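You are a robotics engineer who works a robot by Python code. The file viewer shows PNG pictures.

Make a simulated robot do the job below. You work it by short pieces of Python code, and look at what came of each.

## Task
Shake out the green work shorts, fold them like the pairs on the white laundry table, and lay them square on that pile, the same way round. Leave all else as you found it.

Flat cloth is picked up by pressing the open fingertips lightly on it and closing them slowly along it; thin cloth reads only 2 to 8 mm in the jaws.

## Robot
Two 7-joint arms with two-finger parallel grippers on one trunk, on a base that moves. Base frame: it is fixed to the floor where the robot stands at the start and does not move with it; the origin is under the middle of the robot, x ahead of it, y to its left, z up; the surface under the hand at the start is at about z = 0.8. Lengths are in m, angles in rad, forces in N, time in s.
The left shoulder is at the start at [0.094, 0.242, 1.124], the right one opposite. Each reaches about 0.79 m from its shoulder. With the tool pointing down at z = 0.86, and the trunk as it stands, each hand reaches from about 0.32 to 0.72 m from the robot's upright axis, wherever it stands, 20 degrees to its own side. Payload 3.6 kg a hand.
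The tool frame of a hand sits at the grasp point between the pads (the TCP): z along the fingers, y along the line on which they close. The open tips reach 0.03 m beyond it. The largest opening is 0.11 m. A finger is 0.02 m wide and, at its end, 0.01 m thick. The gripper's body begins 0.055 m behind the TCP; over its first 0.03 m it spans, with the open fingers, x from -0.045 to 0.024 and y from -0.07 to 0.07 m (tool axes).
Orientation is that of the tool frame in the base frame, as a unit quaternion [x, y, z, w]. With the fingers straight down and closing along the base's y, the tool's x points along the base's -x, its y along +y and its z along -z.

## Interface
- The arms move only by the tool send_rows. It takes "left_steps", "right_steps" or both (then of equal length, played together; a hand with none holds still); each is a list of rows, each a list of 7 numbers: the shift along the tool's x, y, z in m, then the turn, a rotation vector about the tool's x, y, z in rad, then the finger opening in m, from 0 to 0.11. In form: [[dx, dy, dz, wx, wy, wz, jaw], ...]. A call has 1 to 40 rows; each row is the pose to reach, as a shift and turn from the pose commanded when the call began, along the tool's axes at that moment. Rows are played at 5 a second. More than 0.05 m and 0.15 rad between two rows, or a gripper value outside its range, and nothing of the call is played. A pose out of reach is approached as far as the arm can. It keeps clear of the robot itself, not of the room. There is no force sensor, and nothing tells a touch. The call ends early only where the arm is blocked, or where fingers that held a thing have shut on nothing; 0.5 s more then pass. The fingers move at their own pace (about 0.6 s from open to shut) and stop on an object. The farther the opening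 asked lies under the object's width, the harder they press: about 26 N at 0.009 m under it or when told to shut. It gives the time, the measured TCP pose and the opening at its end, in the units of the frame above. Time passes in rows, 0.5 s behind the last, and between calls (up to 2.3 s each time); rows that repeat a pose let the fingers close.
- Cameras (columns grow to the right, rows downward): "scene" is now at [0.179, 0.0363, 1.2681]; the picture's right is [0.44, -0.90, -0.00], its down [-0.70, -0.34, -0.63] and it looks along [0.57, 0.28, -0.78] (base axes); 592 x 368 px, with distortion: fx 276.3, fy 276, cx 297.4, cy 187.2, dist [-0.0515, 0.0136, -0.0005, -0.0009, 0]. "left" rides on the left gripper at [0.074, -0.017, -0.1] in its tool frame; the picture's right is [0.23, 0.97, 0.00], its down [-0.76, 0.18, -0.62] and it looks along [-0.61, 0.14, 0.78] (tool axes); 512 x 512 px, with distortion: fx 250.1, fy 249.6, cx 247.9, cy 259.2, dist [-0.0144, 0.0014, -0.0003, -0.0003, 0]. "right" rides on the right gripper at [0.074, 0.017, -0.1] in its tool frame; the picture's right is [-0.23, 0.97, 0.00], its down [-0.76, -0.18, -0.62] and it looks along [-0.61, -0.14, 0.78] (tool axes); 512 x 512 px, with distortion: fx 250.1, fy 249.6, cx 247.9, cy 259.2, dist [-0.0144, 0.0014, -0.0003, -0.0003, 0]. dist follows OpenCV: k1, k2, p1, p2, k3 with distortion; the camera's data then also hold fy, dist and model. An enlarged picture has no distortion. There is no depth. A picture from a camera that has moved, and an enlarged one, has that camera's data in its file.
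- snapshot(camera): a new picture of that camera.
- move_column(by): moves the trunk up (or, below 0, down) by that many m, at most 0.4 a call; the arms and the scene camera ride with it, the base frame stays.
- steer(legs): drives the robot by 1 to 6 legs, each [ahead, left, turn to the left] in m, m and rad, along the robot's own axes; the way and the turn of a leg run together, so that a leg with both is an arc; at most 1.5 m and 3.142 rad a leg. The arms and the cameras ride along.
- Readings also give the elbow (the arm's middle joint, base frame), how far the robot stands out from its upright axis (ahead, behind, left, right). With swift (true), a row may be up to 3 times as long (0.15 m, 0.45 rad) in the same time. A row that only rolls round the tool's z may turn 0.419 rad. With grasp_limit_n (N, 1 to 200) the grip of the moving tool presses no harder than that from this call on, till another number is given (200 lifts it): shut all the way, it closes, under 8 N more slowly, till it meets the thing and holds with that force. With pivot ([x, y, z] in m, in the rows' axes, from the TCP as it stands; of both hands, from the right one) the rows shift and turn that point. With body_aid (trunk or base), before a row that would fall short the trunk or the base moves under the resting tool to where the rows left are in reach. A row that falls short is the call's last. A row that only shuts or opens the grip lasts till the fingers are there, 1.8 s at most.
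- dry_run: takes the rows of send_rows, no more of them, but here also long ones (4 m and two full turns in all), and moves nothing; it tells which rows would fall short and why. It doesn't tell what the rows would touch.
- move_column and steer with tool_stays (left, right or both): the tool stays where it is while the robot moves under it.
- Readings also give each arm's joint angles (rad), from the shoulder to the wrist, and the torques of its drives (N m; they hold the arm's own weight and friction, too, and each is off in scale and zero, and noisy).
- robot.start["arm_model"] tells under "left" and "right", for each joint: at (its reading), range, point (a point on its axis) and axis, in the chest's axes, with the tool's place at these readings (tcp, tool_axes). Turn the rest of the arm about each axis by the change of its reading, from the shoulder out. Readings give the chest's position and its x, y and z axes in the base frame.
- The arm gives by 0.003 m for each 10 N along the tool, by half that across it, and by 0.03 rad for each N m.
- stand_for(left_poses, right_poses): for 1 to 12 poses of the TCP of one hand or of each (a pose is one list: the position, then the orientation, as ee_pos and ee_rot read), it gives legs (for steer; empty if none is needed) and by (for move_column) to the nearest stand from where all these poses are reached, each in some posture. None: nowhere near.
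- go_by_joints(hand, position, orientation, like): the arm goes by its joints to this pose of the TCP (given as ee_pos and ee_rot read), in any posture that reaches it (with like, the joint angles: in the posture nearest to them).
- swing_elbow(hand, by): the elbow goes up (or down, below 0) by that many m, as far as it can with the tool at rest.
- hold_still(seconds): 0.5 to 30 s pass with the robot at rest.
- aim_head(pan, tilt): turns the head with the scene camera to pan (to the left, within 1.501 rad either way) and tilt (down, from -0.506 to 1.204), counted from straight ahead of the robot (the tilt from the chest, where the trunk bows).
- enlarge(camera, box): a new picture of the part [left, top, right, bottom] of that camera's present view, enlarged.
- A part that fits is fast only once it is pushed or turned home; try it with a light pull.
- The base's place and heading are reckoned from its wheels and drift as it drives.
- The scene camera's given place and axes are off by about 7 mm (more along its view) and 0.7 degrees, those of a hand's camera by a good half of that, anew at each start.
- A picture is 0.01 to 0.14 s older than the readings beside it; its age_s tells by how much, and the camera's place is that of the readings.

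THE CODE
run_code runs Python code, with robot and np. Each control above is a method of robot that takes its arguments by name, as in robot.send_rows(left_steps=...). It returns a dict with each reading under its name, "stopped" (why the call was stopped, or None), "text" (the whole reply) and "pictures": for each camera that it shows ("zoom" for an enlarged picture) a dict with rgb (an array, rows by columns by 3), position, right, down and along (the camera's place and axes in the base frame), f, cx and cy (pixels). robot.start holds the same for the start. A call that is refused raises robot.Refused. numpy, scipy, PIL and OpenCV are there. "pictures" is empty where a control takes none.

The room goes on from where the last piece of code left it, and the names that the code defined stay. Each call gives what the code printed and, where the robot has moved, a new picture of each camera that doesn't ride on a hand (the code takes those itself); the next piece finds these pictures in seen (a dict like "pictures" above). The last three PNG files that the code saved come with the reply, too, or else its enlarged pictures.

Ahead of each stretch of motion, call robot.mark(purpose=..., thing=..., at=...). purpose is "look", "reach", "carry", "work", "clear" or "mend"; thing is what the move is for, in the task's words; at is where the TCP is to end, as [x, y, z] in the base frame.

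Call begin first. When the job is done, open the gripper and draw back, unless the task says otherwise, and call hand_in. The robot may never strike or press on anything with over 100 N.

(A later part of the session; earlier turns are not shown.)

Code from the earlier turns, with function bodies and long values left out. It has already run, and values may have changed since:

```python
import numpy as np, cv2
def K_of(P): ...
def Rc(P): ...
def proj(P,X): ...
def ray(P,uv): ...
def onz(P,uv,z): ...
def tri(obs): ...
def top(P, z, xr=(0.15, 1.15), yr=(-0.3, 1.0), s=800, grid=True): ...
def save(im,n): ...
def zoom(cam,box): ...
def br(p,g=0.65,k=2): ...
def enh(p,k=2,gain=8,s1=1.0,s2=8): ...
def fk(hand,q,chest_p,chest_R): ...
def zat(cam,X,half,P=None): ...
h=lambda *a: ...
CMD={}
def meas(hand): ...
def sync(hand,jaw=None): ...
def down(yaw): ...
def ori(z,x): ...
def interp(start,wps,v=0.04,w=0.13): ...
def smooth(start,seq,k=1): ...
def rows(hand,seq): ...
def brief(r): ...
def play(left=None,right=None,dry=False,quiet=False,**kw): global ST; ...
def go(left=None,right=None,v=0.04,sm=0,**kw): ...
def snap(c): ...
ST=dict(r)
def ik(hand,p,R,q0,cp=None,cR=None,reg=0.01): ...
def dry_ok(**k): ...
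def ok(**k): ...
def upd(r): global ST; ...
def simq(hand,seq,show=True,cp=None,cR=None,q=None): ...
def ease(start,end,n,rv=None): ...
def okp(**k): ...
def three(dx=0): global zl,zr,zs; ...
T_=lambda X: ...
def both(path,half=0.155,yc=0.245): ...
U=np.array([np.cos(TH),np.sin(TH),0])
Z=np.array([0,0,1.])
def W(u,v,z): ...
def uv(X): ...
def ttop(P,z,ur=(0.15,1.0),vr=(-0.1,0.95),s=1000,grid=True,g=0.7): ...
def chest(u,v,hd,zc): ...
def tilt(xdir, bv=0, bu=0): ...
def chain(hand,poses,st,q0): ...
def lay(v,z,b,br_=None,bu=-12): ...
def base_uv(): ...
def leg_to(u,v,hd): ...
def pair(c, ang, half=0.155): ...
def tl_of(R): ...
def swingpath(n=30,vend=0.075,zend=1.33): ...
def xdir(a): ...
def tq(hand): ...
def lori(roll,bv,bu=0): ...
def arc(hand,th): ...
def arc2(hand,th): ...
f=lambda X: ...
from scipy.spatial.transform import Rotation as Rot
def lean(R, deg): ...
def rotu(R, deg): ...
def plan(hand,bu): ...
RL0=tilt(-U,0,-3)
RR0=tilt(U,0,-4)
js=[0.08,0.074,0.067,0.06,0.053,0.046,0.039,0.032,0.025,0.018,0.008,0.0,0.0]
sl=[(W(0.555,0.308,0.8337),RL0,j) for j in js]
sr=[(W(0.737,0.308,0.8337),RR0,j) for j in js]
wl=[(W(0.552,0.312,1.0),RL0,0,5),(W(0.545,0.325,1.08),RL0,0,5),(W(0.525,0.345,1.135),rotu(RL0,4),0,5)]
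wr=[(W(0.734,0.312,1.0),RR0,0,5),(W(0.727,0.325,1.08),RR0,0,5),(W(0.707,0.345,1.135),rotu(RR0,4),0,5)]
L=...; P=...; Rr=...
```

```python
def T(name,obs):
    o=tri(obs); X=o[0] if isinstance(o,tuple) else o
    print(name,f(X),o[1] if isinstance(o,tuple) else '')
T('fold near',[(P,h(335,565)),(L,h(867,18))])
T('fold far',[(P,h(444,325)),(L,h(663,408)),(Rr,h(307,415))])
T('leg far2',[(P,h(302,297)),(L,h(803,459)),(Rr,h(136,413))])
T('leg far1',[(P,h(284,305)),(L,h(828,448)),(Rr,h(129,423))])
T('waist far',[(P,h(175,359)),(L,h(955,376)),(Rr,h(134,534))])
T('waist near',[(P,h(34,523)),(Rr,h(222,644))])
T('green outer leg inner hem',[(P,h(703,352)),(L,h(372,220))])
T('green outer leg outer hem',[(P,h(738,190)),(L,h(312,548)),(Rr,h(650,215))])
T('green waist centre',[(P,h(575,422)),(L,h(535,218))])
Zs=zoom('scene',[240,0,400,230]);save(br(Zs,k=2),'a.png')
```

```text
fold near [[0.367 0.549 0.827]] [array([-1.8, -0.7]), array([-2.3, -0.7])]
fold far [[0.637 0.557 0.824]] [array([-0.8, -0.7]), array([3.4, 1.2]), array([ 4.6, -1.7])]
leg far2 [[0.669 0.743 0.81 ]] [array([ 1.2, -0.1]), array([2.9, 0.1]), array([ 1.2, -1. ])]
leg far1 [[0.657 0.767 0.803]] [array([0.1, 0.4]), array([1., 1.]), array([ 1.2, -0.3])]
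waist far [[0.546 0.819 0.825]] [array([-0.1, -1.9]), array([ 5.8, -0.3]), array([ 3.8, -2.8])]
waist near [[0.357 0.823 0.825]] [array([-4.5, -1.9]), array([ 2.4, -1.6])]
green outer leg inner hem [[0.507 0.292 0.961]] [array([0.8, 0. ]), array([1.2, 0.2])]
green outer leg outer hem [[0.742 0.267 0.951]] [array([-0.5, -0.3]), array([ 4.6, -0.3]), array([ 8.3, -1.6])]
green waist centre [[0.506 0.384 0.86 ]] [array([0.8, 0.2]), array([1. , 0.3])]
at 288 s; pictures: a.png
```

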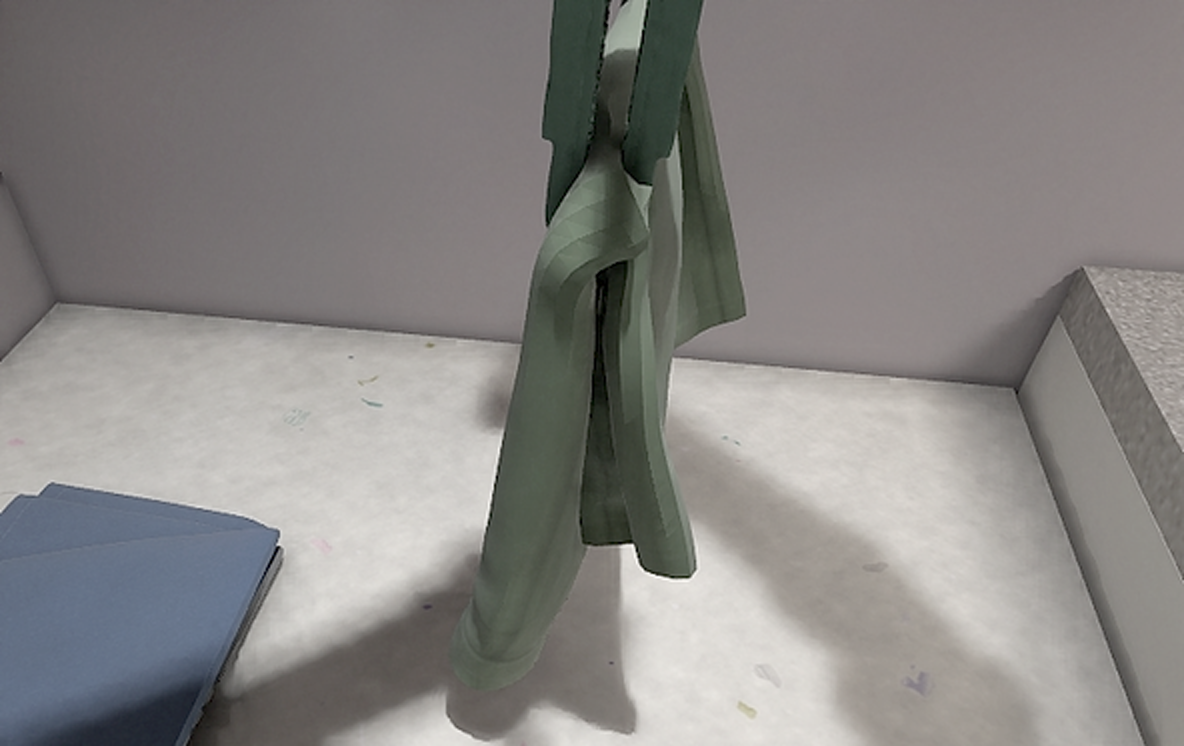

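```python
robot.mark(purpose='carry',thing='green work shorts',at=list(map(float,W(0.58,0.76,1.12))))
r=robot.steer(legs=[leg_to(0.04,0.295,46)]);upd(r)
print(base_uv(),f(CMD['left'][0]),f(CMD['right'][0]))
P=snap('scene');save(br(P),'a.png')
```

```text
left [0.5314, 0.4903, 1.1351] open 0.0102 q [2.409, -0.208, -1.588, 0.993, 2.848, -2.232, 1.663] elb [0.2821, 0.6139, 1.255] err [0. 0. 0.] rot 0.0
right [0.706, 0.5404, 1.1343] open 0.0076 q [2.119, 0.213, -1.22, 0.735, 2.503, -2.583, -1.178] elb [0.574, 0.297, 1.1899] err [0. 0. 0.] rot 0.0
t 289.5 stop None robot [0.0816, 0.2777, 0.644] chest [0.1565, 0.3358, 1.0932] out [0.73, 0.28, 0.3, 0.36]
[3.46471849e-02 2.87359396e-01 4.63984820e+01] [[0.443 0.571 1.135]] [[0.607 0.65  1.134]]
at 290 s; pictures: scene, a.png
```

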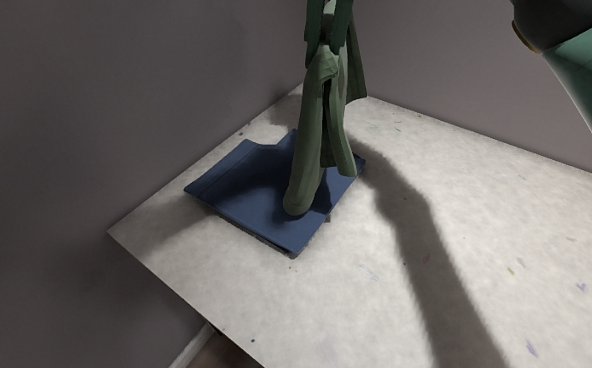

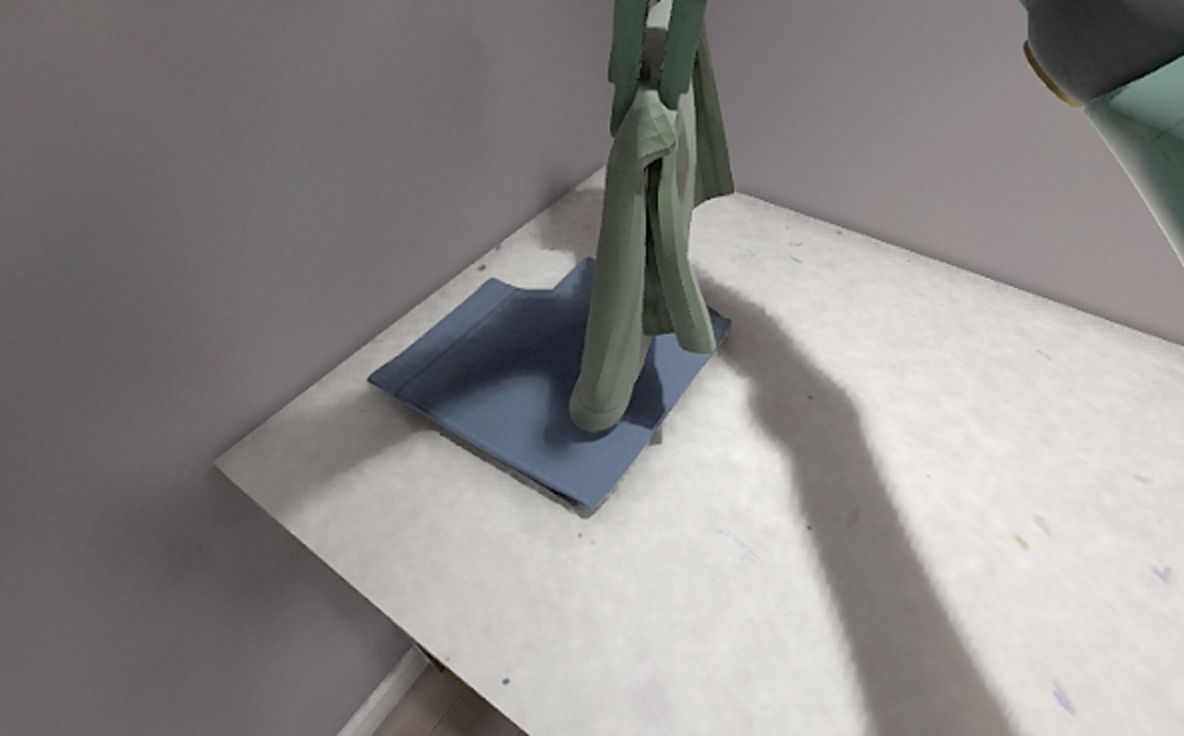

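```python
L=snap('left');save(br(L),'b.png')
Rr=snap('right');save(br(Rr),'c.png')
for nm,q in [('waist near',(368,379)),('waist far',(492,278)),('fold near',(592,507)),('fold far',(731,321)),]:
    print(nm,f(onz(P,h(*q),0.825)))
print('table corner',f(onz(P,h(215,463),0.801)))
```

```text
waist near [[0.354 0.814 0.825]]
waist far [[0.541 0.818 0.825]]
fold near [[0.367 0.554 0.825]]
fold far [[0.633 0.557 0.825]]
table corner [[0.212 0.874 0.801]]
at 293 s; pictures: b.png, c.png
```

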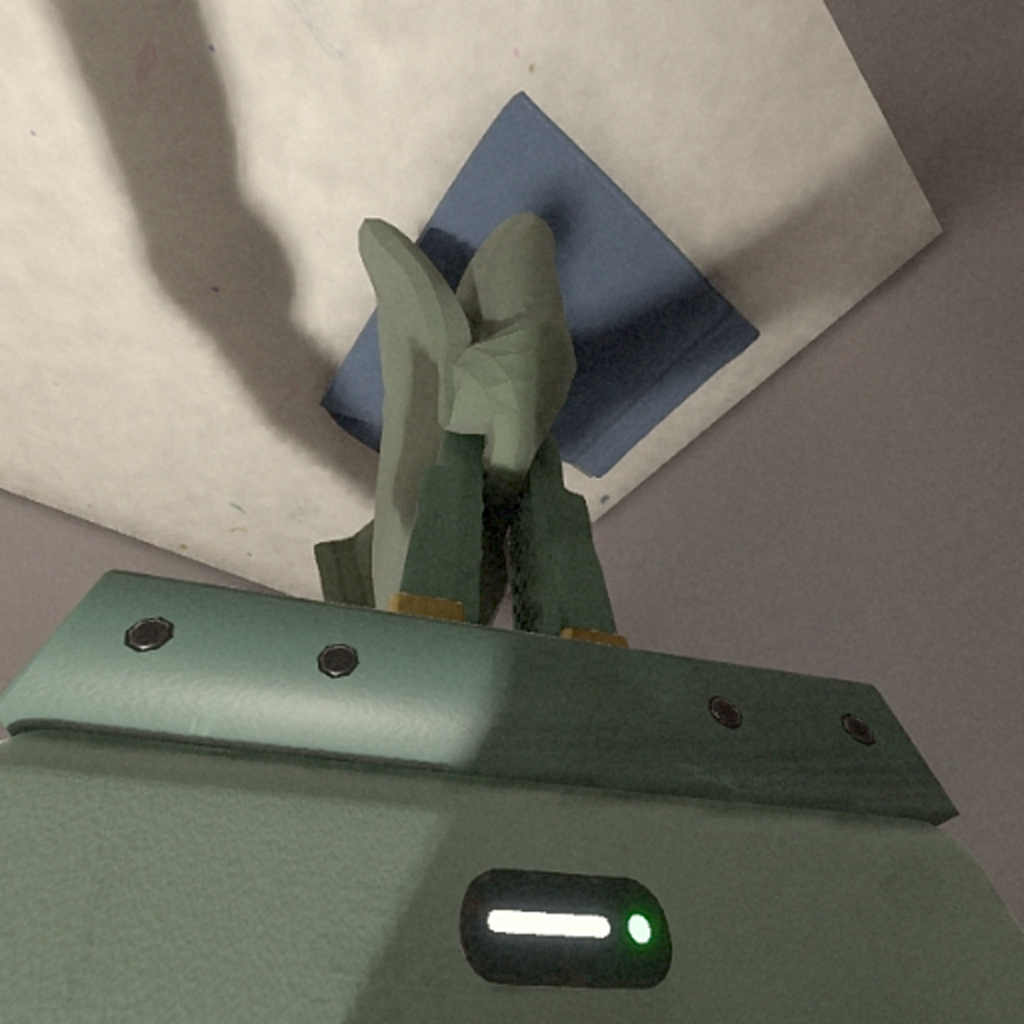

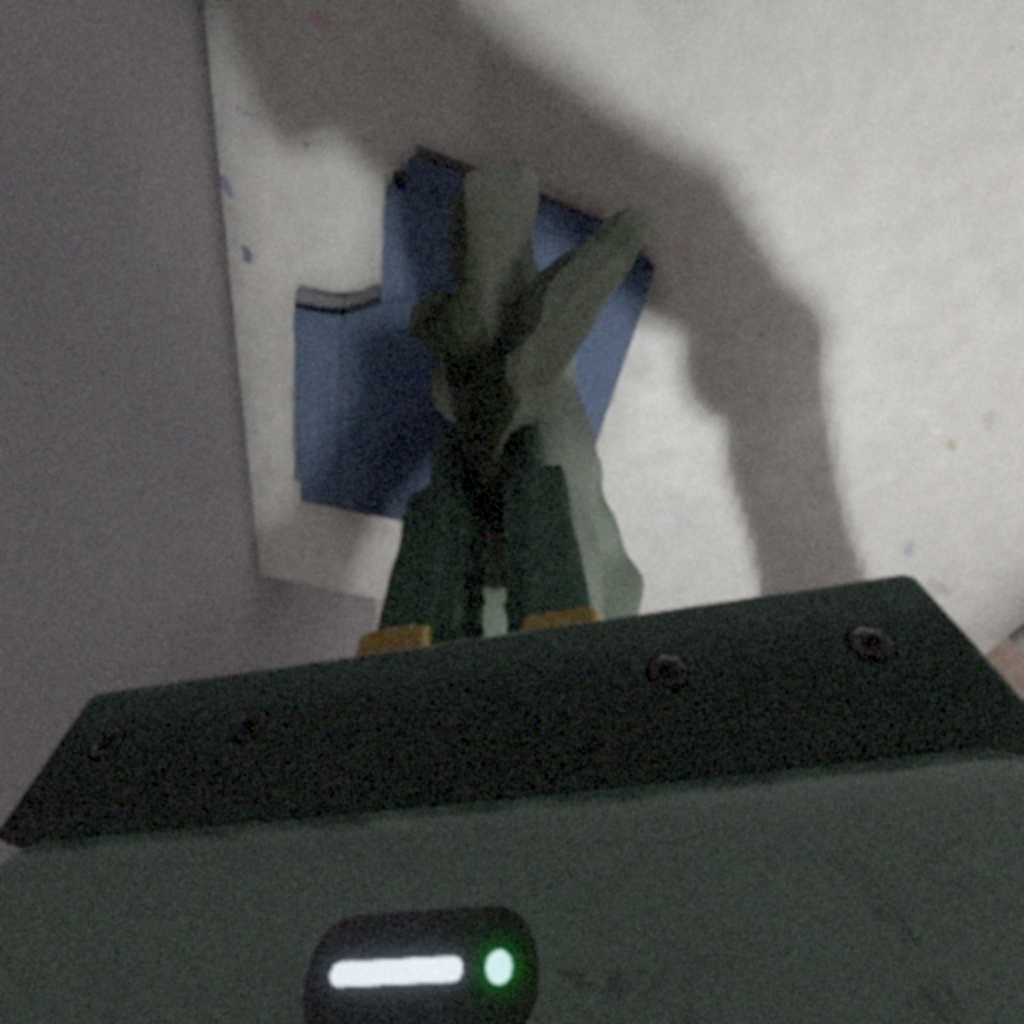

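```python
def pair(uc,vc,z,yaw,tl,jaw=0.0,half=0.091):
    Rz=Rot.from_rotvec(Z*np.radians(yaw));d=Rz.apply(U)
    c=W(uc,vc,z)
    return (c-d*half,Rz*rotu(RL0,tl),jaw),(c+d*half,Rz*rotu(RR0,tl),jaw)
c0=(uv(CMD['left'][0])[0]+uv(CMD['right'][0])[0])/2
dd=uv(CMD['right'][0])[0]-uv(CMD['left'][0])[0];yaw0=np.degrees(np.arctan2(dd[1],dd[0]));print(c0,yaw0,np.linalg.norm(dd))
n=18;sl=[];sr=[]
for i in range(1,n+1):
    s=0.5-0.5*np.cos(np.pi*i/n)
    a,b=pair(c0[0]+(0.487-c0[0])*s,c0[1]+(0.755-c0[1])*s,1.135-0.015*s,yaw0+(1-yaw0)*s,4+51*s)
    sl.append(a);sr.append(b)
print(np.round((CMD['left'][1].inv()*sl[0][1]).magnitude(),3),np.round((CMD['right'][1].inv()*sr[0][1]).magnitude(),3))
lay=[pair(0.487,v_,z_,1,t_) for v_,z_,t_ in [(0.78,1.08,55),(0.74,1.03,55),(0.68,0.97,56),(0.62,0.91,58),(0.565,0.865,60)]]
for k,hand in enumerate(('left','right')):
    seq=(sl,sr)[k][2::3]+[l[k] for l in lay]
    for o in chain(hand,[(p[0],p[1]) for p in seq],(*base_uv(),1.0932),np.array(ST[hand+'_joint angles'])):print(hand[0],*o)
print(okp(left=sl,right=sr))
```

```text
[0.525  0.6105 1.1345] 25.72045713165845 0.1820384574753368
0.007 0.009
l 0.0 [2.38, -0.23, -1.62, 0.91, 2.84, -2.3, 1.6] [0.17, 0.64, 1.25]
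l 0.0 [2.39, -0.21, -1.66, 0.96, 2.8, -2.39, 1.55] [0.17, 0.64, 1.25]
l 0.0 [2.38, -0.14, -1.7, 1.09, 2.65, -2.45, 1.48] [0.16, 0.66, 1.25]
l 0.0 [2.34, -0.05, -1.7, 1.26, 2.44, -2.5, 1.43] [0.14, 0.69, 1.24]
l 0.0 [2.29, 0.03, -1.7, 1.4, 2.24, -2.53, 1.39] [0.13, 0.71, 1.23]
l 0.0 [2.27, 0.07, -1.7, 1.45, 2.16, -2.54, 1.38] [0.13, 0.72, 1.23]
l 0.0 [2.15, 0.12, -1.7, 1.48, 2.02, -2.5, 1.35] [0.13, 0.74, 1.19]
l 0.0 [2.14, 0.04, -1.8, 1.56, 2.06, -2.47, 1.52] [0.14, 0.73, 1.18]
l 0.0 [2.11, -0.12, -1.92, 1.59, 2.12, -2.43, 1.73] [0.18, 0.69, 1.17]
l 0.0 [2.05, -0.33, -2.03, 1.53, 2.16, -2.4, 1.89] [0.21, 0.64, 1.15]
l 0.01 [1.77, -0.39, -1.95, 1.46, 2.3, -2.85, 2.27] [0.22, 0.63, 1.07]
r 0.0 [2.11, 0.13, -1.18, 0.54, 2.35, -2.46, -1.36] [0.49, 0.4, 1.19]
r 0.0 [2.06, 0.19, -1.13, 0.67, 2.26, -2.25, -1.34] [0.51, 0.38, 1.18]
r 0.0 [1.97, 0.28, -1.06, 0.88, 2.1, -1.94, -1.3] [0.53, 0.37, 1.15]
r 0.0 [1.87, 0.34, -1.01, 1.08, 1.88, -1.64, -1.24] [0.54, 0.35, 1.12]
r 0.0 [1.79, 0.36, -0.99, 1.21, 1.69, -1.42, -1.17] [0.55, 0.35, 1.1]
r 0.0 [1.76, 0.37, -0.98, 1.25, 1.6, -1.34, -1.14] [0.55, 0.35, 1.09]
r 0.0 [1.7, 0.31, -1.0, 1.17, 1.53, -1.24, -1.21] [0.54, 0.36, 1.07]
r 0.0 [1.56, 0.47, -1.01, 1.43, 1.46, -1.2, -1.14] [0.56, 0.32, 1.03]
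r 0.0 [1.37, 0.67, -0.99, 1.69, 1.36, -1.09, -1.11] [0.57, 0.25, 0.99]
r 0.0 [1.15, 0.86, -0.97, 1.87, 1.24, -0.88, -1.16] [0.57, 0.17, 0.97]
r 0.0 [0.96, 1.02, -0.95, 1.97, 1.14, -0.65, -1.24] [0.55, 0.11, 0.96]
every row is in reach
True
at 294 s; pictures: scene
```

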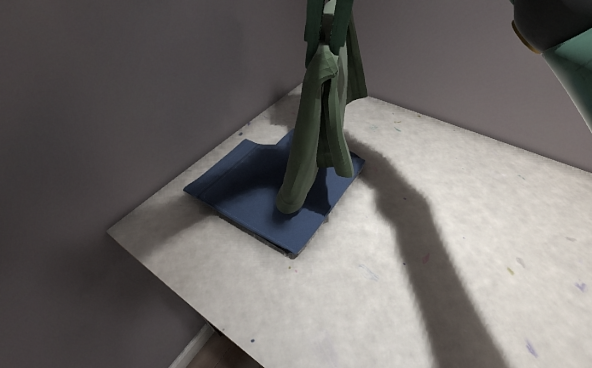

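```python
robot.mark(purpose='carry',thing='green work shorts',at=list(map(float,sr[-1][0])))
r=play(left=sl,right=sr)
P=snap('scene');save(br(P),'a.png')
L=snap('left');save(br(L,g=0.55),'b.png')
Rr=snap('right');save(br(Rr,g=0.55),'c.png')
```

```text
left [0.5155, 0.6773, 1.12] open 0.009 q [2.368, 0.063, -1.784, 1.511, 2.217, -2.447, 1.382] elb [0.2487, 0.6941, 1.2479] err [ 0.0006 -0.0004  0.    ] rot 0.003
right [0.6945, 0.6507, 1.1201] open 0.0074 q [1.71, 0.368, -0.887, 1.34, 1.564, -1.435, -1.075] elb [0.61, 0.2579, 1.0748] err [-0.0004 -0.0001  0.0001] rot 0.002
t 298.1 stop None robot [0.0816, 0.2776, 0.644] chest [0.1565, 0.3354, 1.0936] out [0.74, 0.28, 0.3, 0.41]
at 299 s; pictures: scene, a.png, b.png, c.png
```

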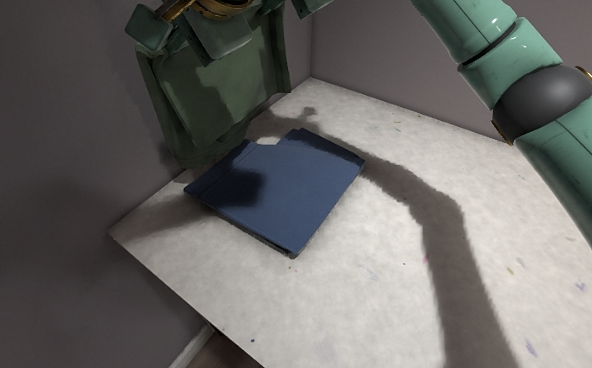

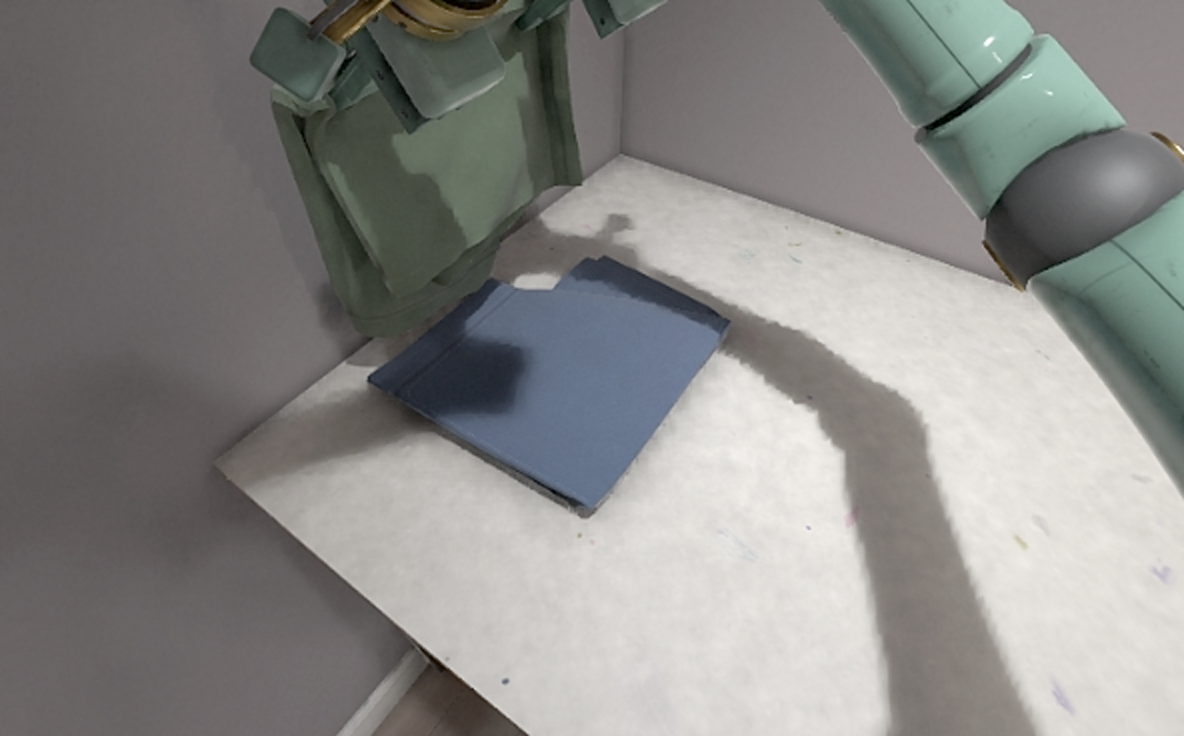

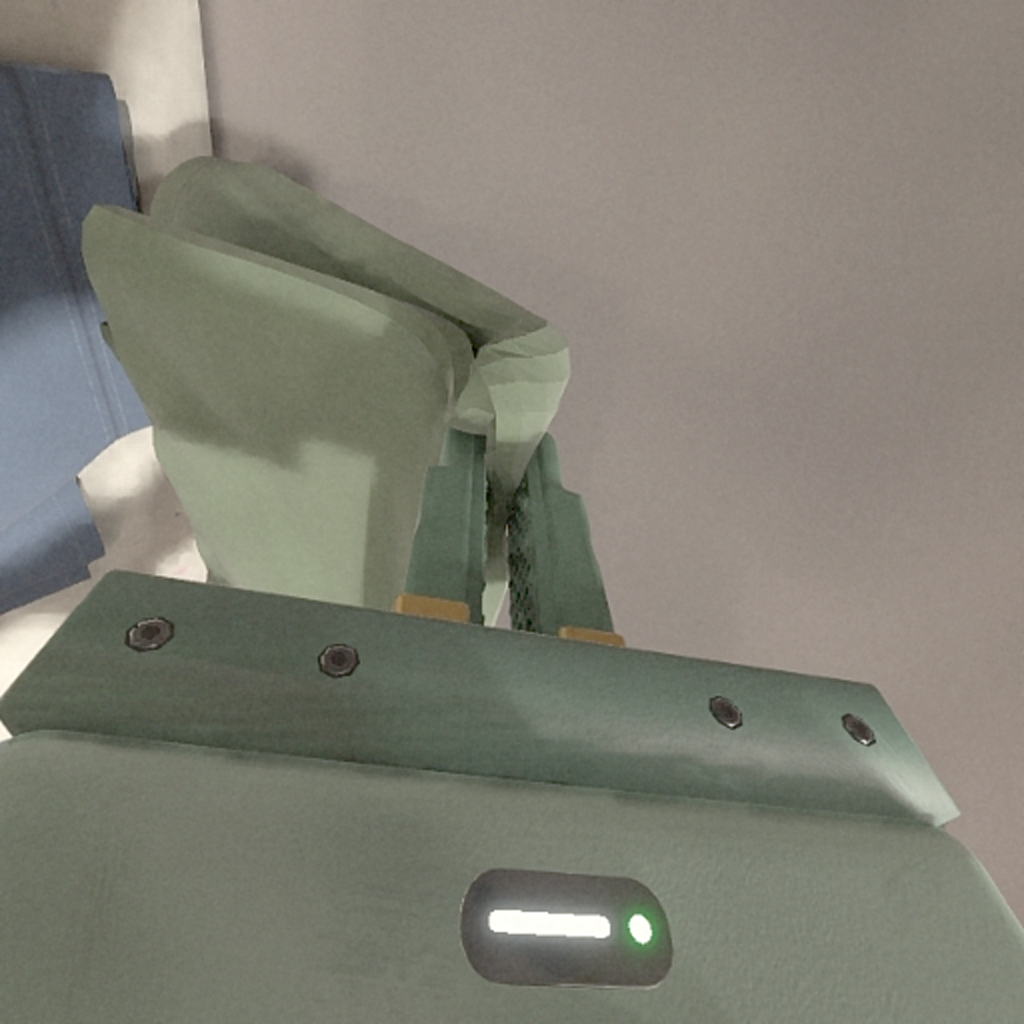

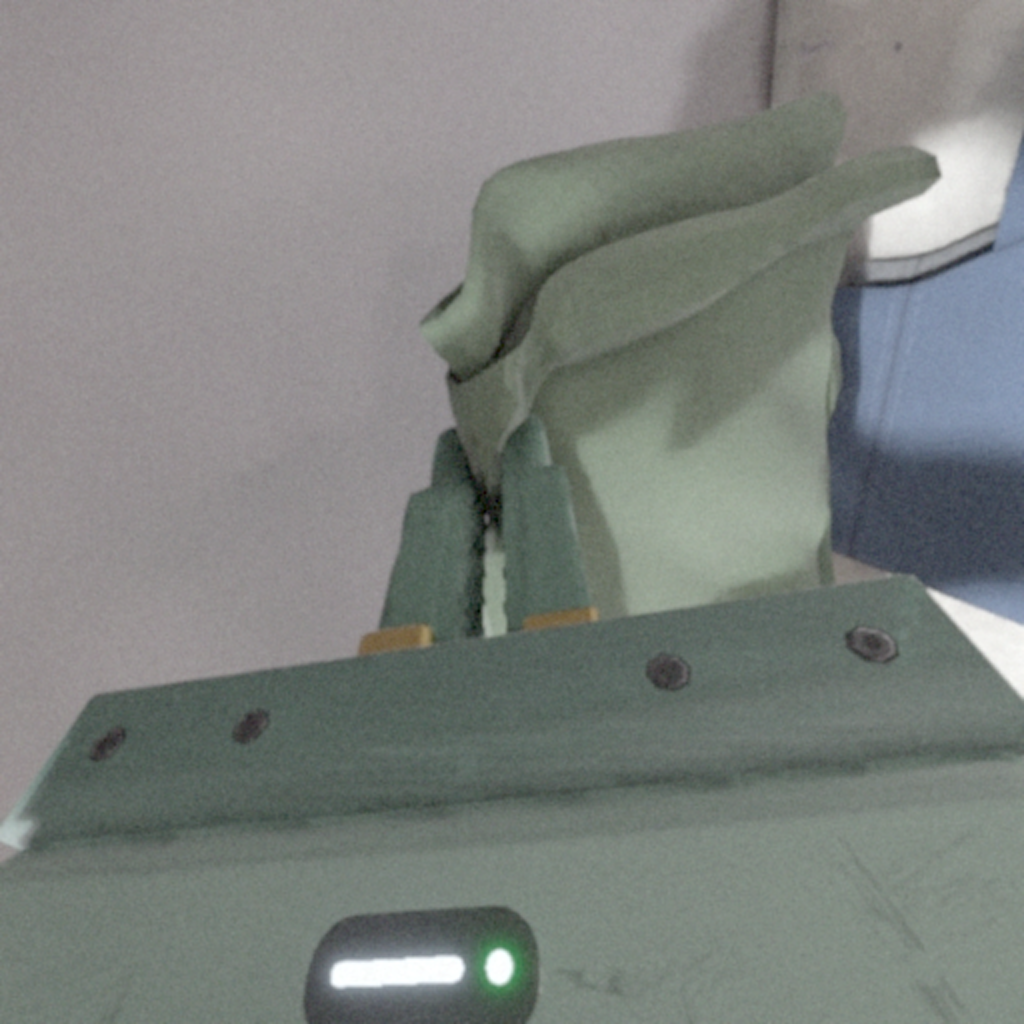

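```python
T('outer leg inner hem',[(P,h(392,296)),(L,h(92,208))])
T('outer leg outer hem',[(P,h(582,183)),(Rr,h(935,165))])
T('waist centre',[(P,h(372,337)),(L,h(185,160))])
T('waist far',[(P,h(490,275)),(L,h(103,325))])
T('fold near',[(P,h(275,90)),(L,h(565,350))])
Zs=zoom('scene',[110,20,320,200]);save(br(Zs,g=0.5,k=2),'a.png')
```

```text
outer leg inner hem [[0.375 0.747 0.952]] [array([ 1.5, -0.6]), array([ 0.9, -4. ])]
outer leg outer hem [[0.617 0.744 0.936]] [array([-1.3, -0.6]), array([ 6. , -2.9])]
waist centre [[0.385 0.836 0.846]] [array([-0.7,  0.1]), array([-0.5,  1.2])]
waist far [[0.45  0.745 0.914]] [array([-9.8,  3.8]), array([-6.6, 20.5])]
fold near [[0.376 0.811 1.096]] [array([-2. , -1.9]), array([-4.4,  0.3])]
at 299 s; pictures: a.png
```

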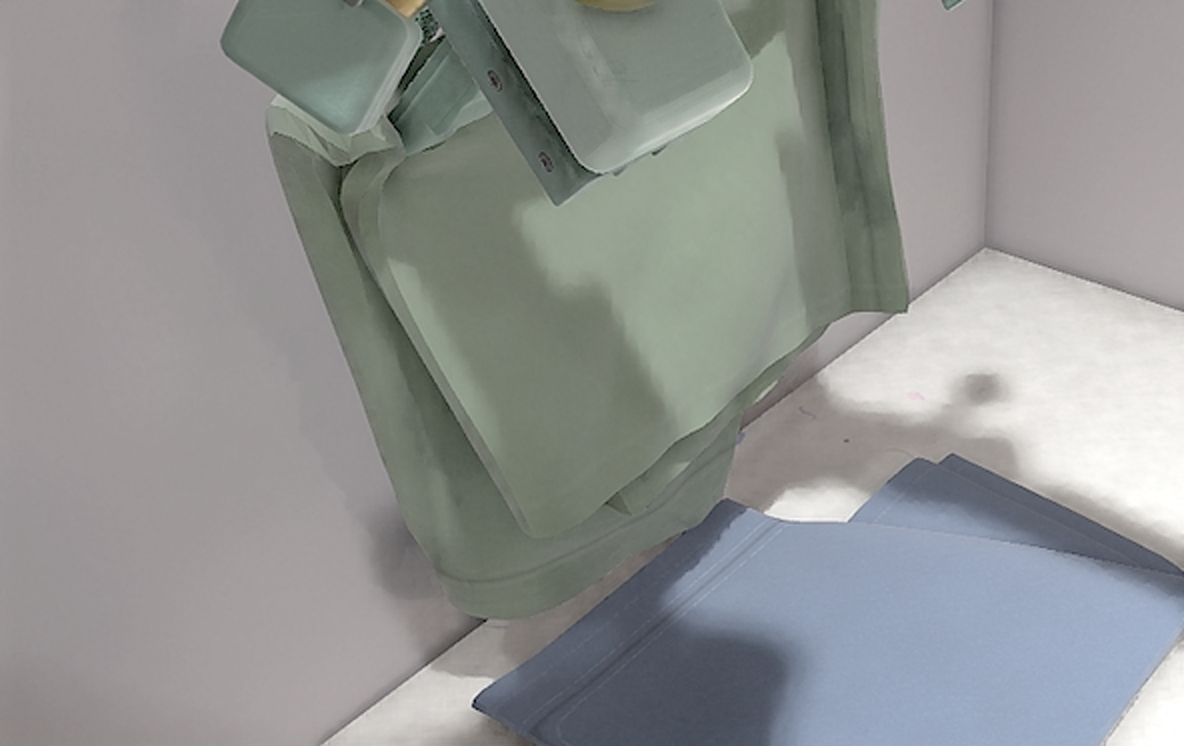

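```python
T('waist far',[(Zs,h(693,528)),(L,h(103,325))])
T('waist far R',[(Zs,h(693,528)),(Rr,h(841,380))])
T('tab',[(Zs,h(630,514)),(L,h(103,325))])
T('tab R',[(Zs,h(630,514)),(Rr,h(841,380))])
T('inner leg outer hem',[(Zs,h(852,312)),(Rr,h(835,100))])
Zr=zoom('right',[330,20,512,320]);save(br(Zr,g=0.5,k=2),'a.png')
Zl=zoom('left',[0,40,200,260]);save(br(Zl,g=0.5,k=2),'b.png')
for u_ in (0.5,0.55,0.58): 
    d=ray(Zs,h(693,528)); d=np.array(d).reshape(-1); c=np.array(Zs['position'])
    t=(u_-c@U)/(d@U);print(f(c+t*d))
```

```text
waist far [[0.455 0.761 0.886]] [array([-8.8,  4.5]), array([-1.8,  9.5])]
waist far R [[0.497 0.802 0.844]] [array([-2.5, -1.4]), array([ 2.9, -0.9])]
tab [[0.427 0.751 0.924]] [array([ 1.2, -0.7]), array([ 0.1, -1.5])]
tab R [[0.486 0.819 0.843]] [array([11.2,  5.9]), array([-11.6,   4.1])]
inner leg outer hem [[0.639 0.797 0.905]] [array([-1.1, -0.6]), array([ 2.1, -1.2])]
[[0.5   0.802 0.84 ]]
[[0.55  0.862 0.775]]
[[0.58  0.899 0.737]]
at 299 s; pictures: a.png, b.png
```

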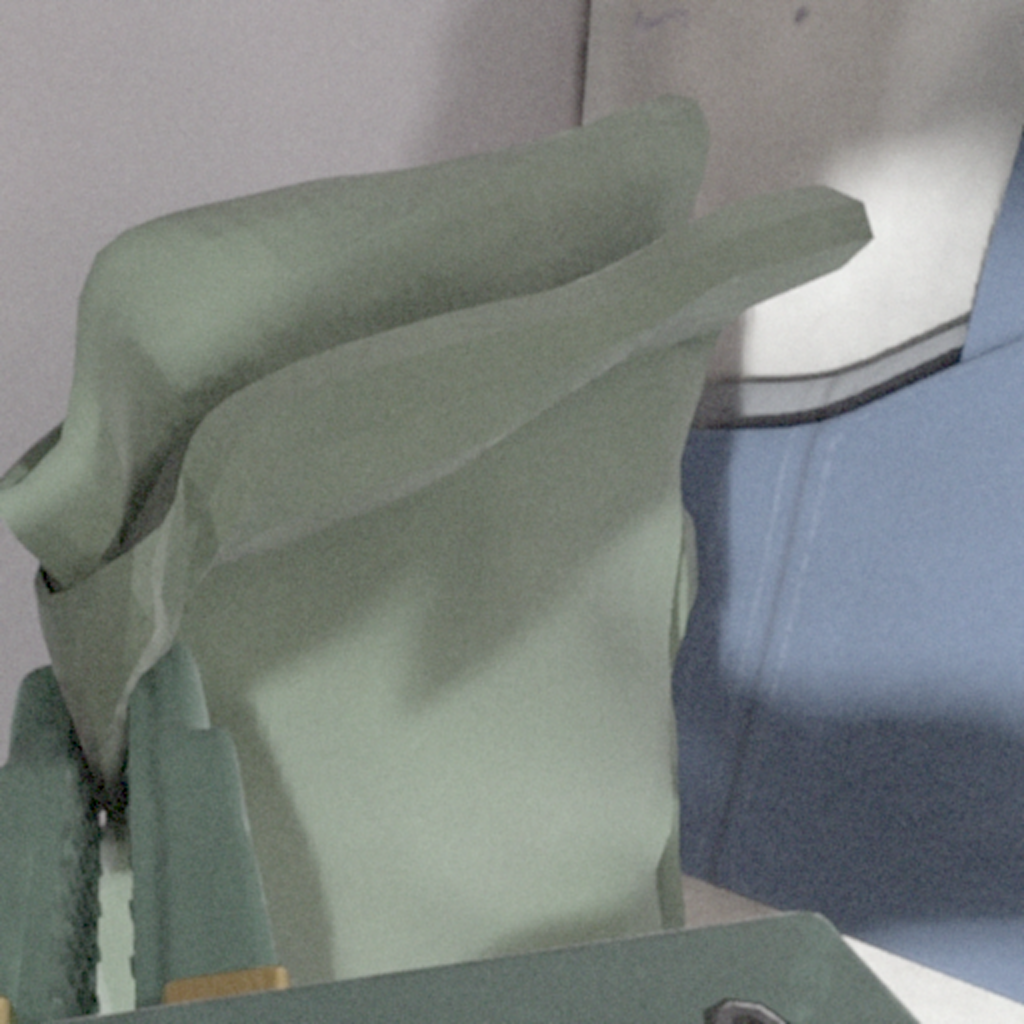

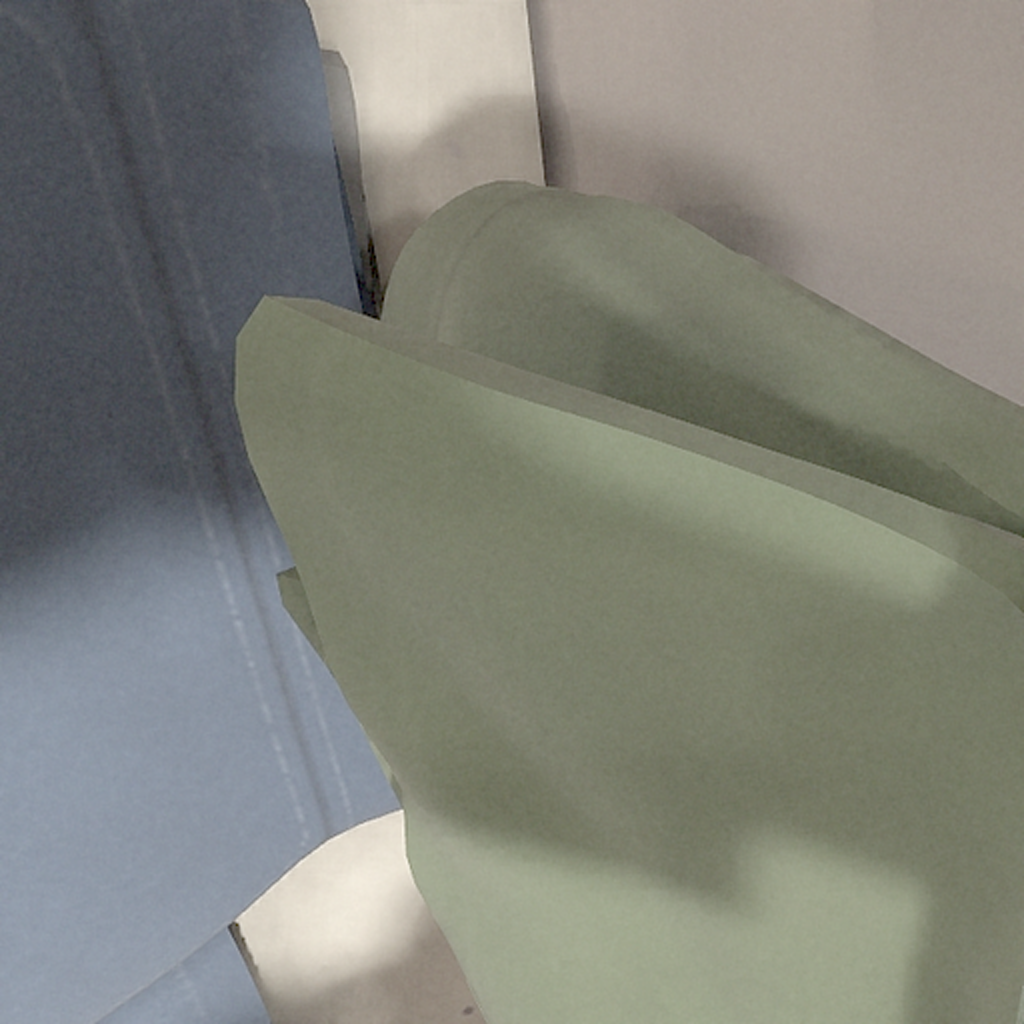

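```python
Zs2=zoom('scene',[170,90,270,175]);save(br(Zs2,g=0.45,k=2),'a.png')
Zs3=zoom('scene',[130,35,230,135]);save(br(Zs3,g=0.45,k=2),'b.png')
```

```text
at 299 s; pictures: a.png, b.png
```

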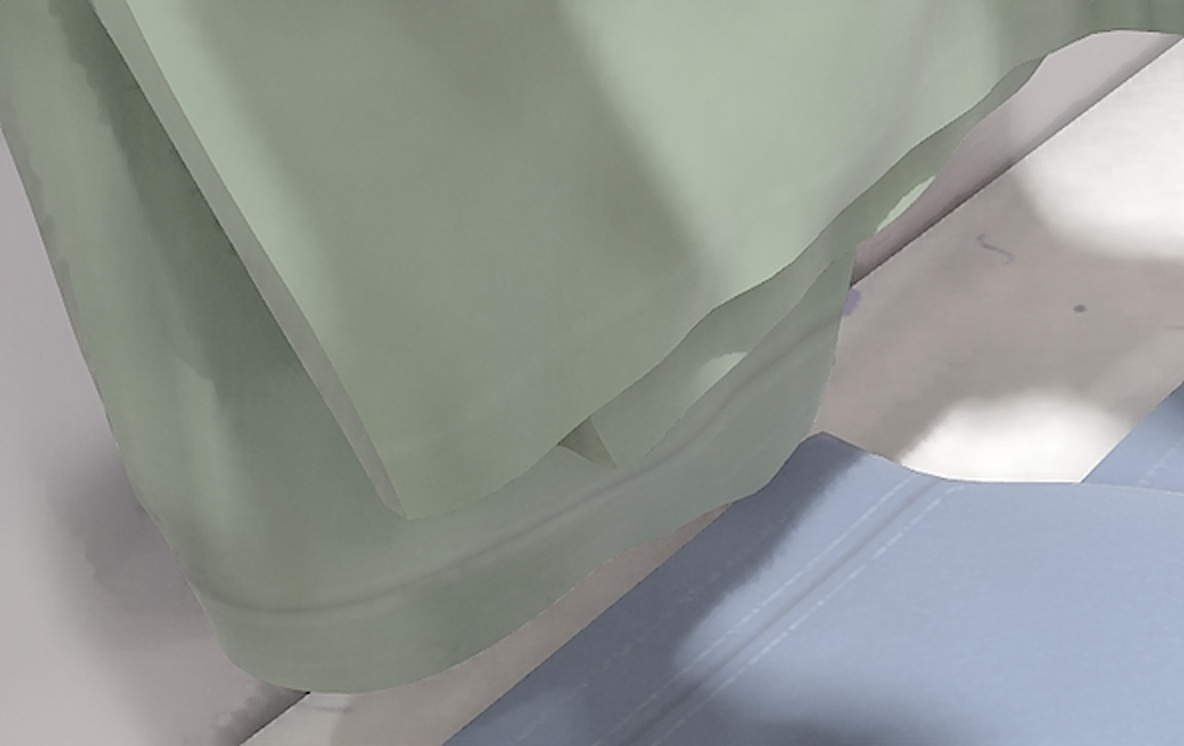

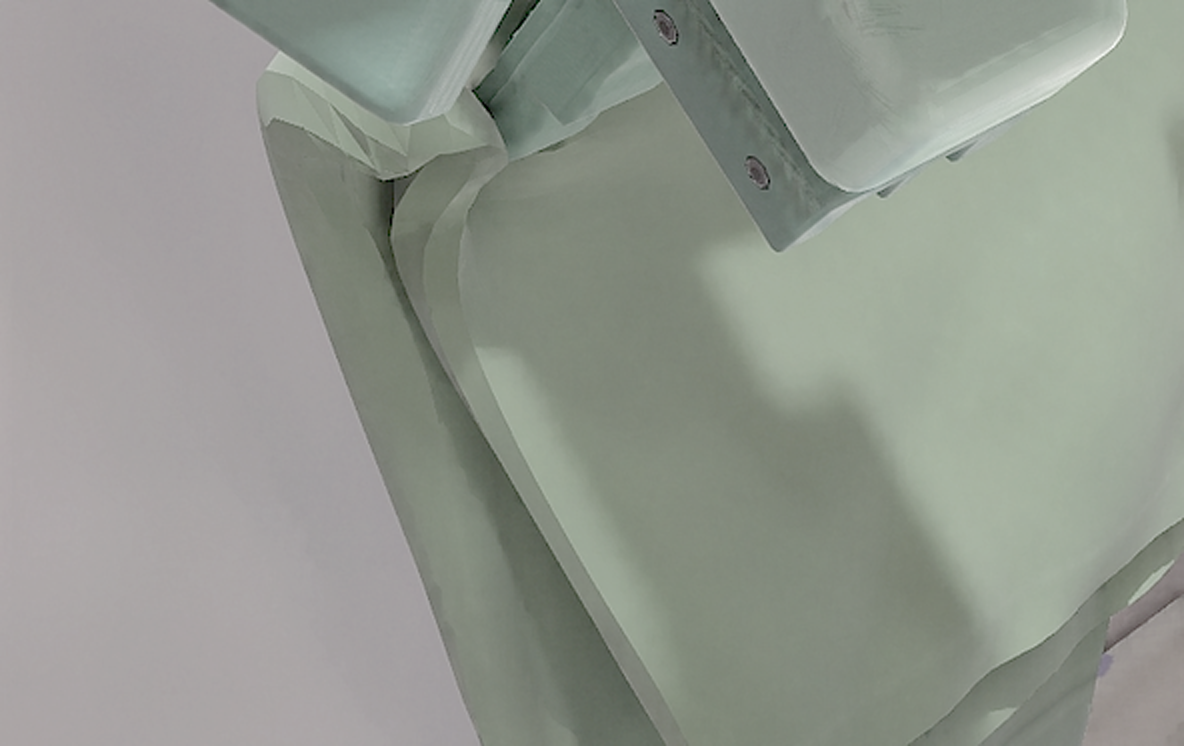

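```python
pts=[(0.768,1.119,1.5),(0.783,1.112,2.2),(0.792,1.10,3),(0.793,1.087,3),(0.787,1.075,3),(0.776,1.064,3),(0.765,1.054,2.7),(0.757,1.046,2.5)]
ps=[pair(0.485,v_,z_,y_,55) for v_,z_,y_ in pts]
sl=[p[0] for p in ps];sr=[p[1] for p in ps]
simq('left',sl)
if okp(left=sl,right=sr):
    robot.mark(purpose='carry',thing='green work shorts',at=list(map(float,W(0.578,0.565,0.865))))
    r=play(left=sl,right=sr)
    P=snap('scene');save(br(P,g=0.55),'a.png')
    L=snap('left');save(br(L,g=0.55),'b.png')
    Rr=snap('right');save(br(Rr,g=0.55),'c.png')
```

```text
left q [ 2.25  0.06 -1.86  1.59  2.13 -2.39  1.51] worst 0.0 elbow min [0.25 0.7  1.21] max [0.26 0.72 1.24]
every row is in reach
left [0.5134, 0.6771, 1.046] open 0.009 q [2.255, 0.054, -1.862, 1.592, 2.126, -2.393, 1.508] elb [0.2642, 0.702, 1.2151] err [ 0.0004 -0.0006  0.    ] rot 0.001
right [0.6928, 0.6555, 1.0465] open 0.0074 q [1.552, 0.393, -0.902, 1.407, 1.457, -1.306, -1.152] elb [0.6079, 0.248, 1.029] err [-0.0008  0.      0.0005] rot 0.008
t 301.1 stop None robot [0.0816, 0.2776, 0.644] chest [0.1564, 0.3352, 1.0939] out [0.74, 0.28, 0.3, 0.42]
at 303 s; pictures: scene, a.png, b.png, c.png
```

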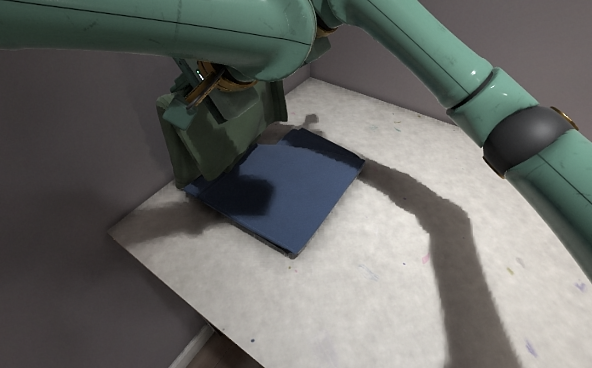

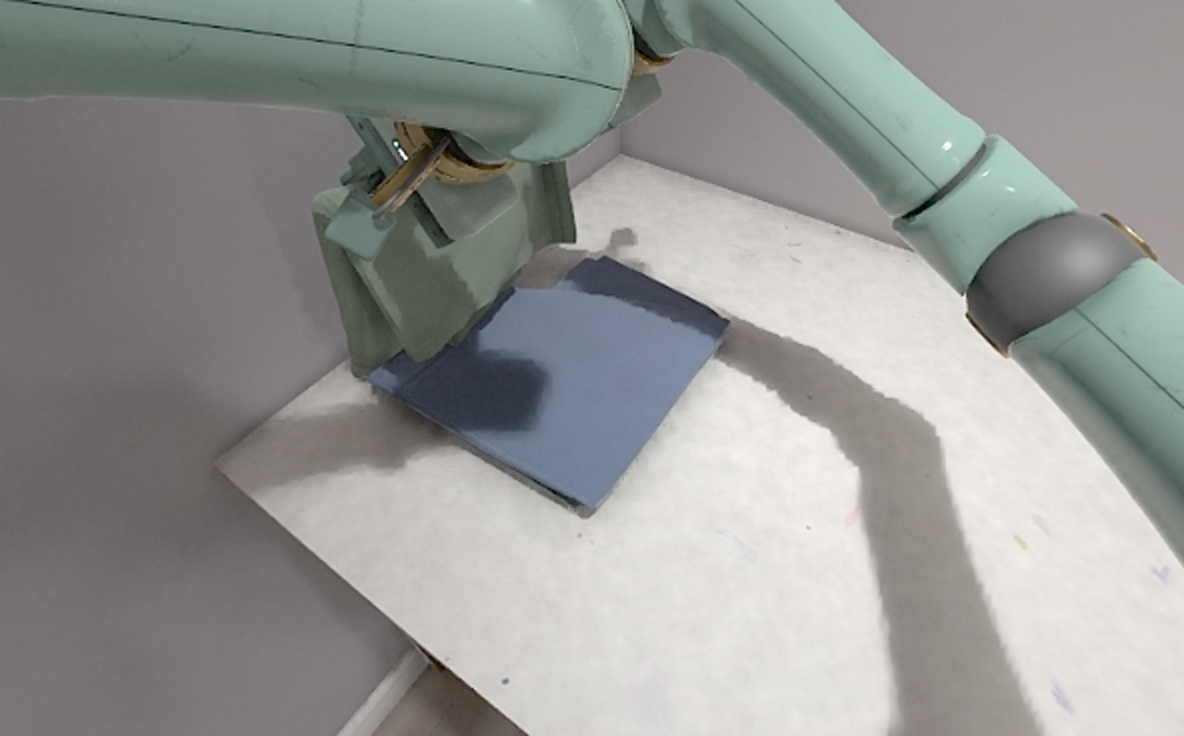

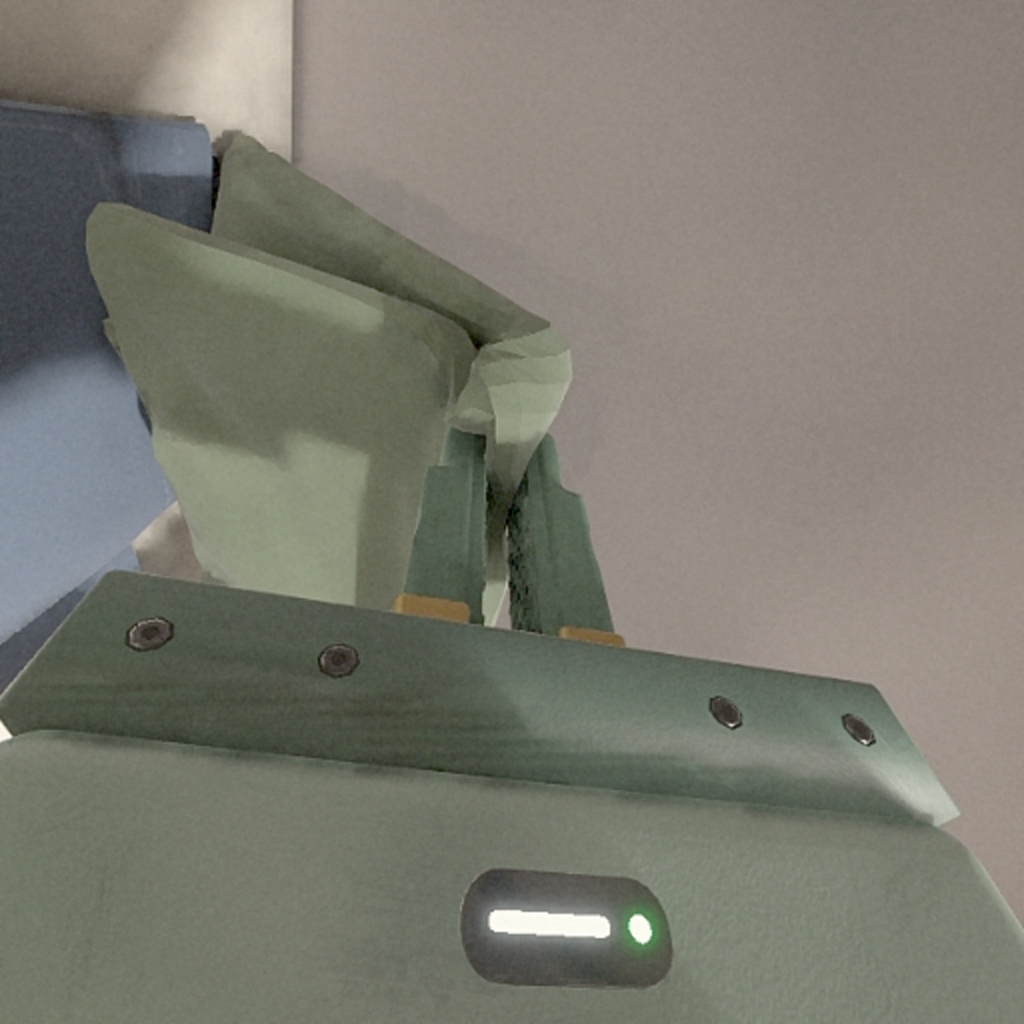

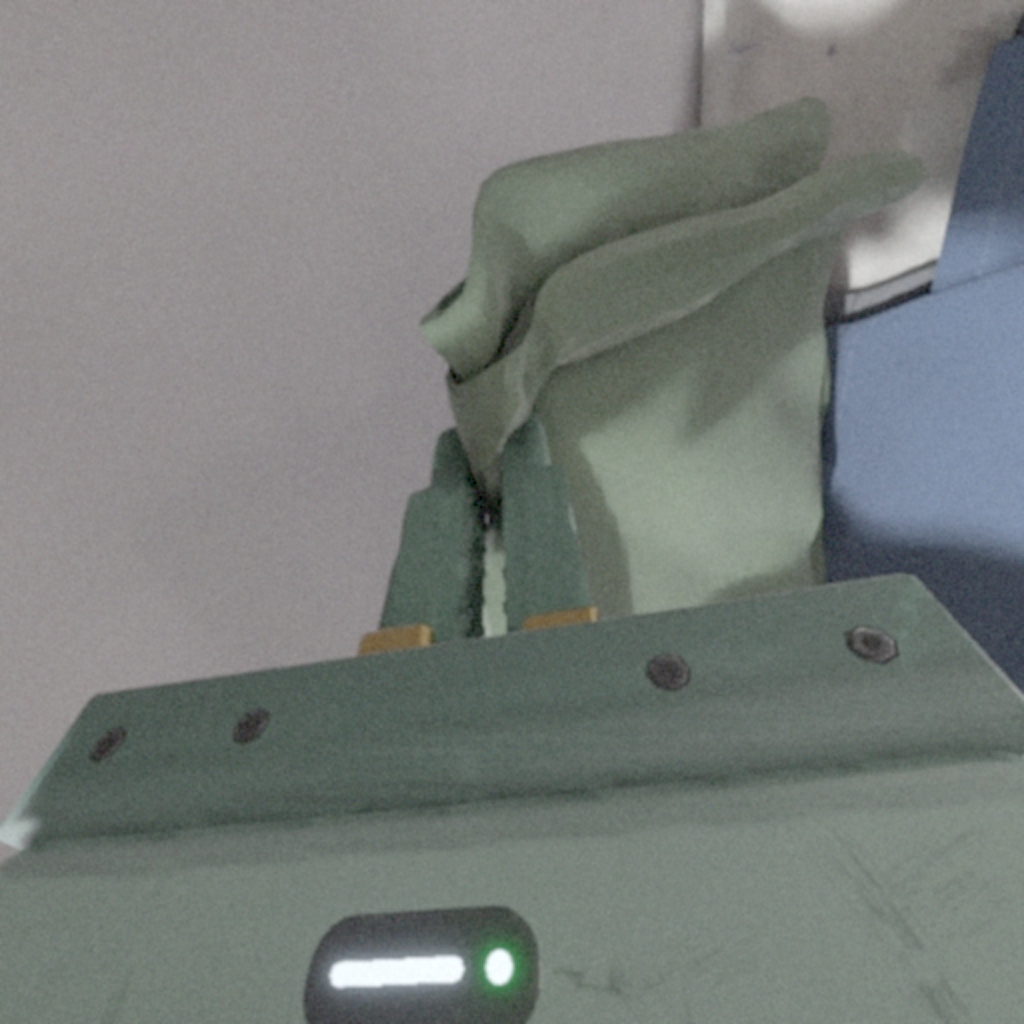

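```python
Zs2=zoom('scene',[160,125,280,205]);save(br(Zs2,g=0.45,k=2),'a.png')
Zl=zoom('left',[70,40,190,160]);save(br(Zl,g=0.5,k=2),'b.png')
T('outer leg inner hem',[(P,h(421,360)),(L,h(95,205))])
T('outer leg outer hem',[(P,h(577,242)),(Rr,h(920,165))])
T('waist centre',[(P,h(356,374)),(L,h(238,135))])
```

```text
outer leg inner hem [[0.376 0.747 0.874]] [array([-0.4,  0.2]), array([-0.3,  1.2])]
outer leg outer hem [[0.616 0.753 0.86 ]] [array([-1.6, -0.8]), array([ 8.1, -3.5])]
waist centre [[0.359 0.844 0.809]] [array([ 0.7, -0. ]), array([ 0.9, -1. ])]
at 303 s; pictures: a.png, b.png
```

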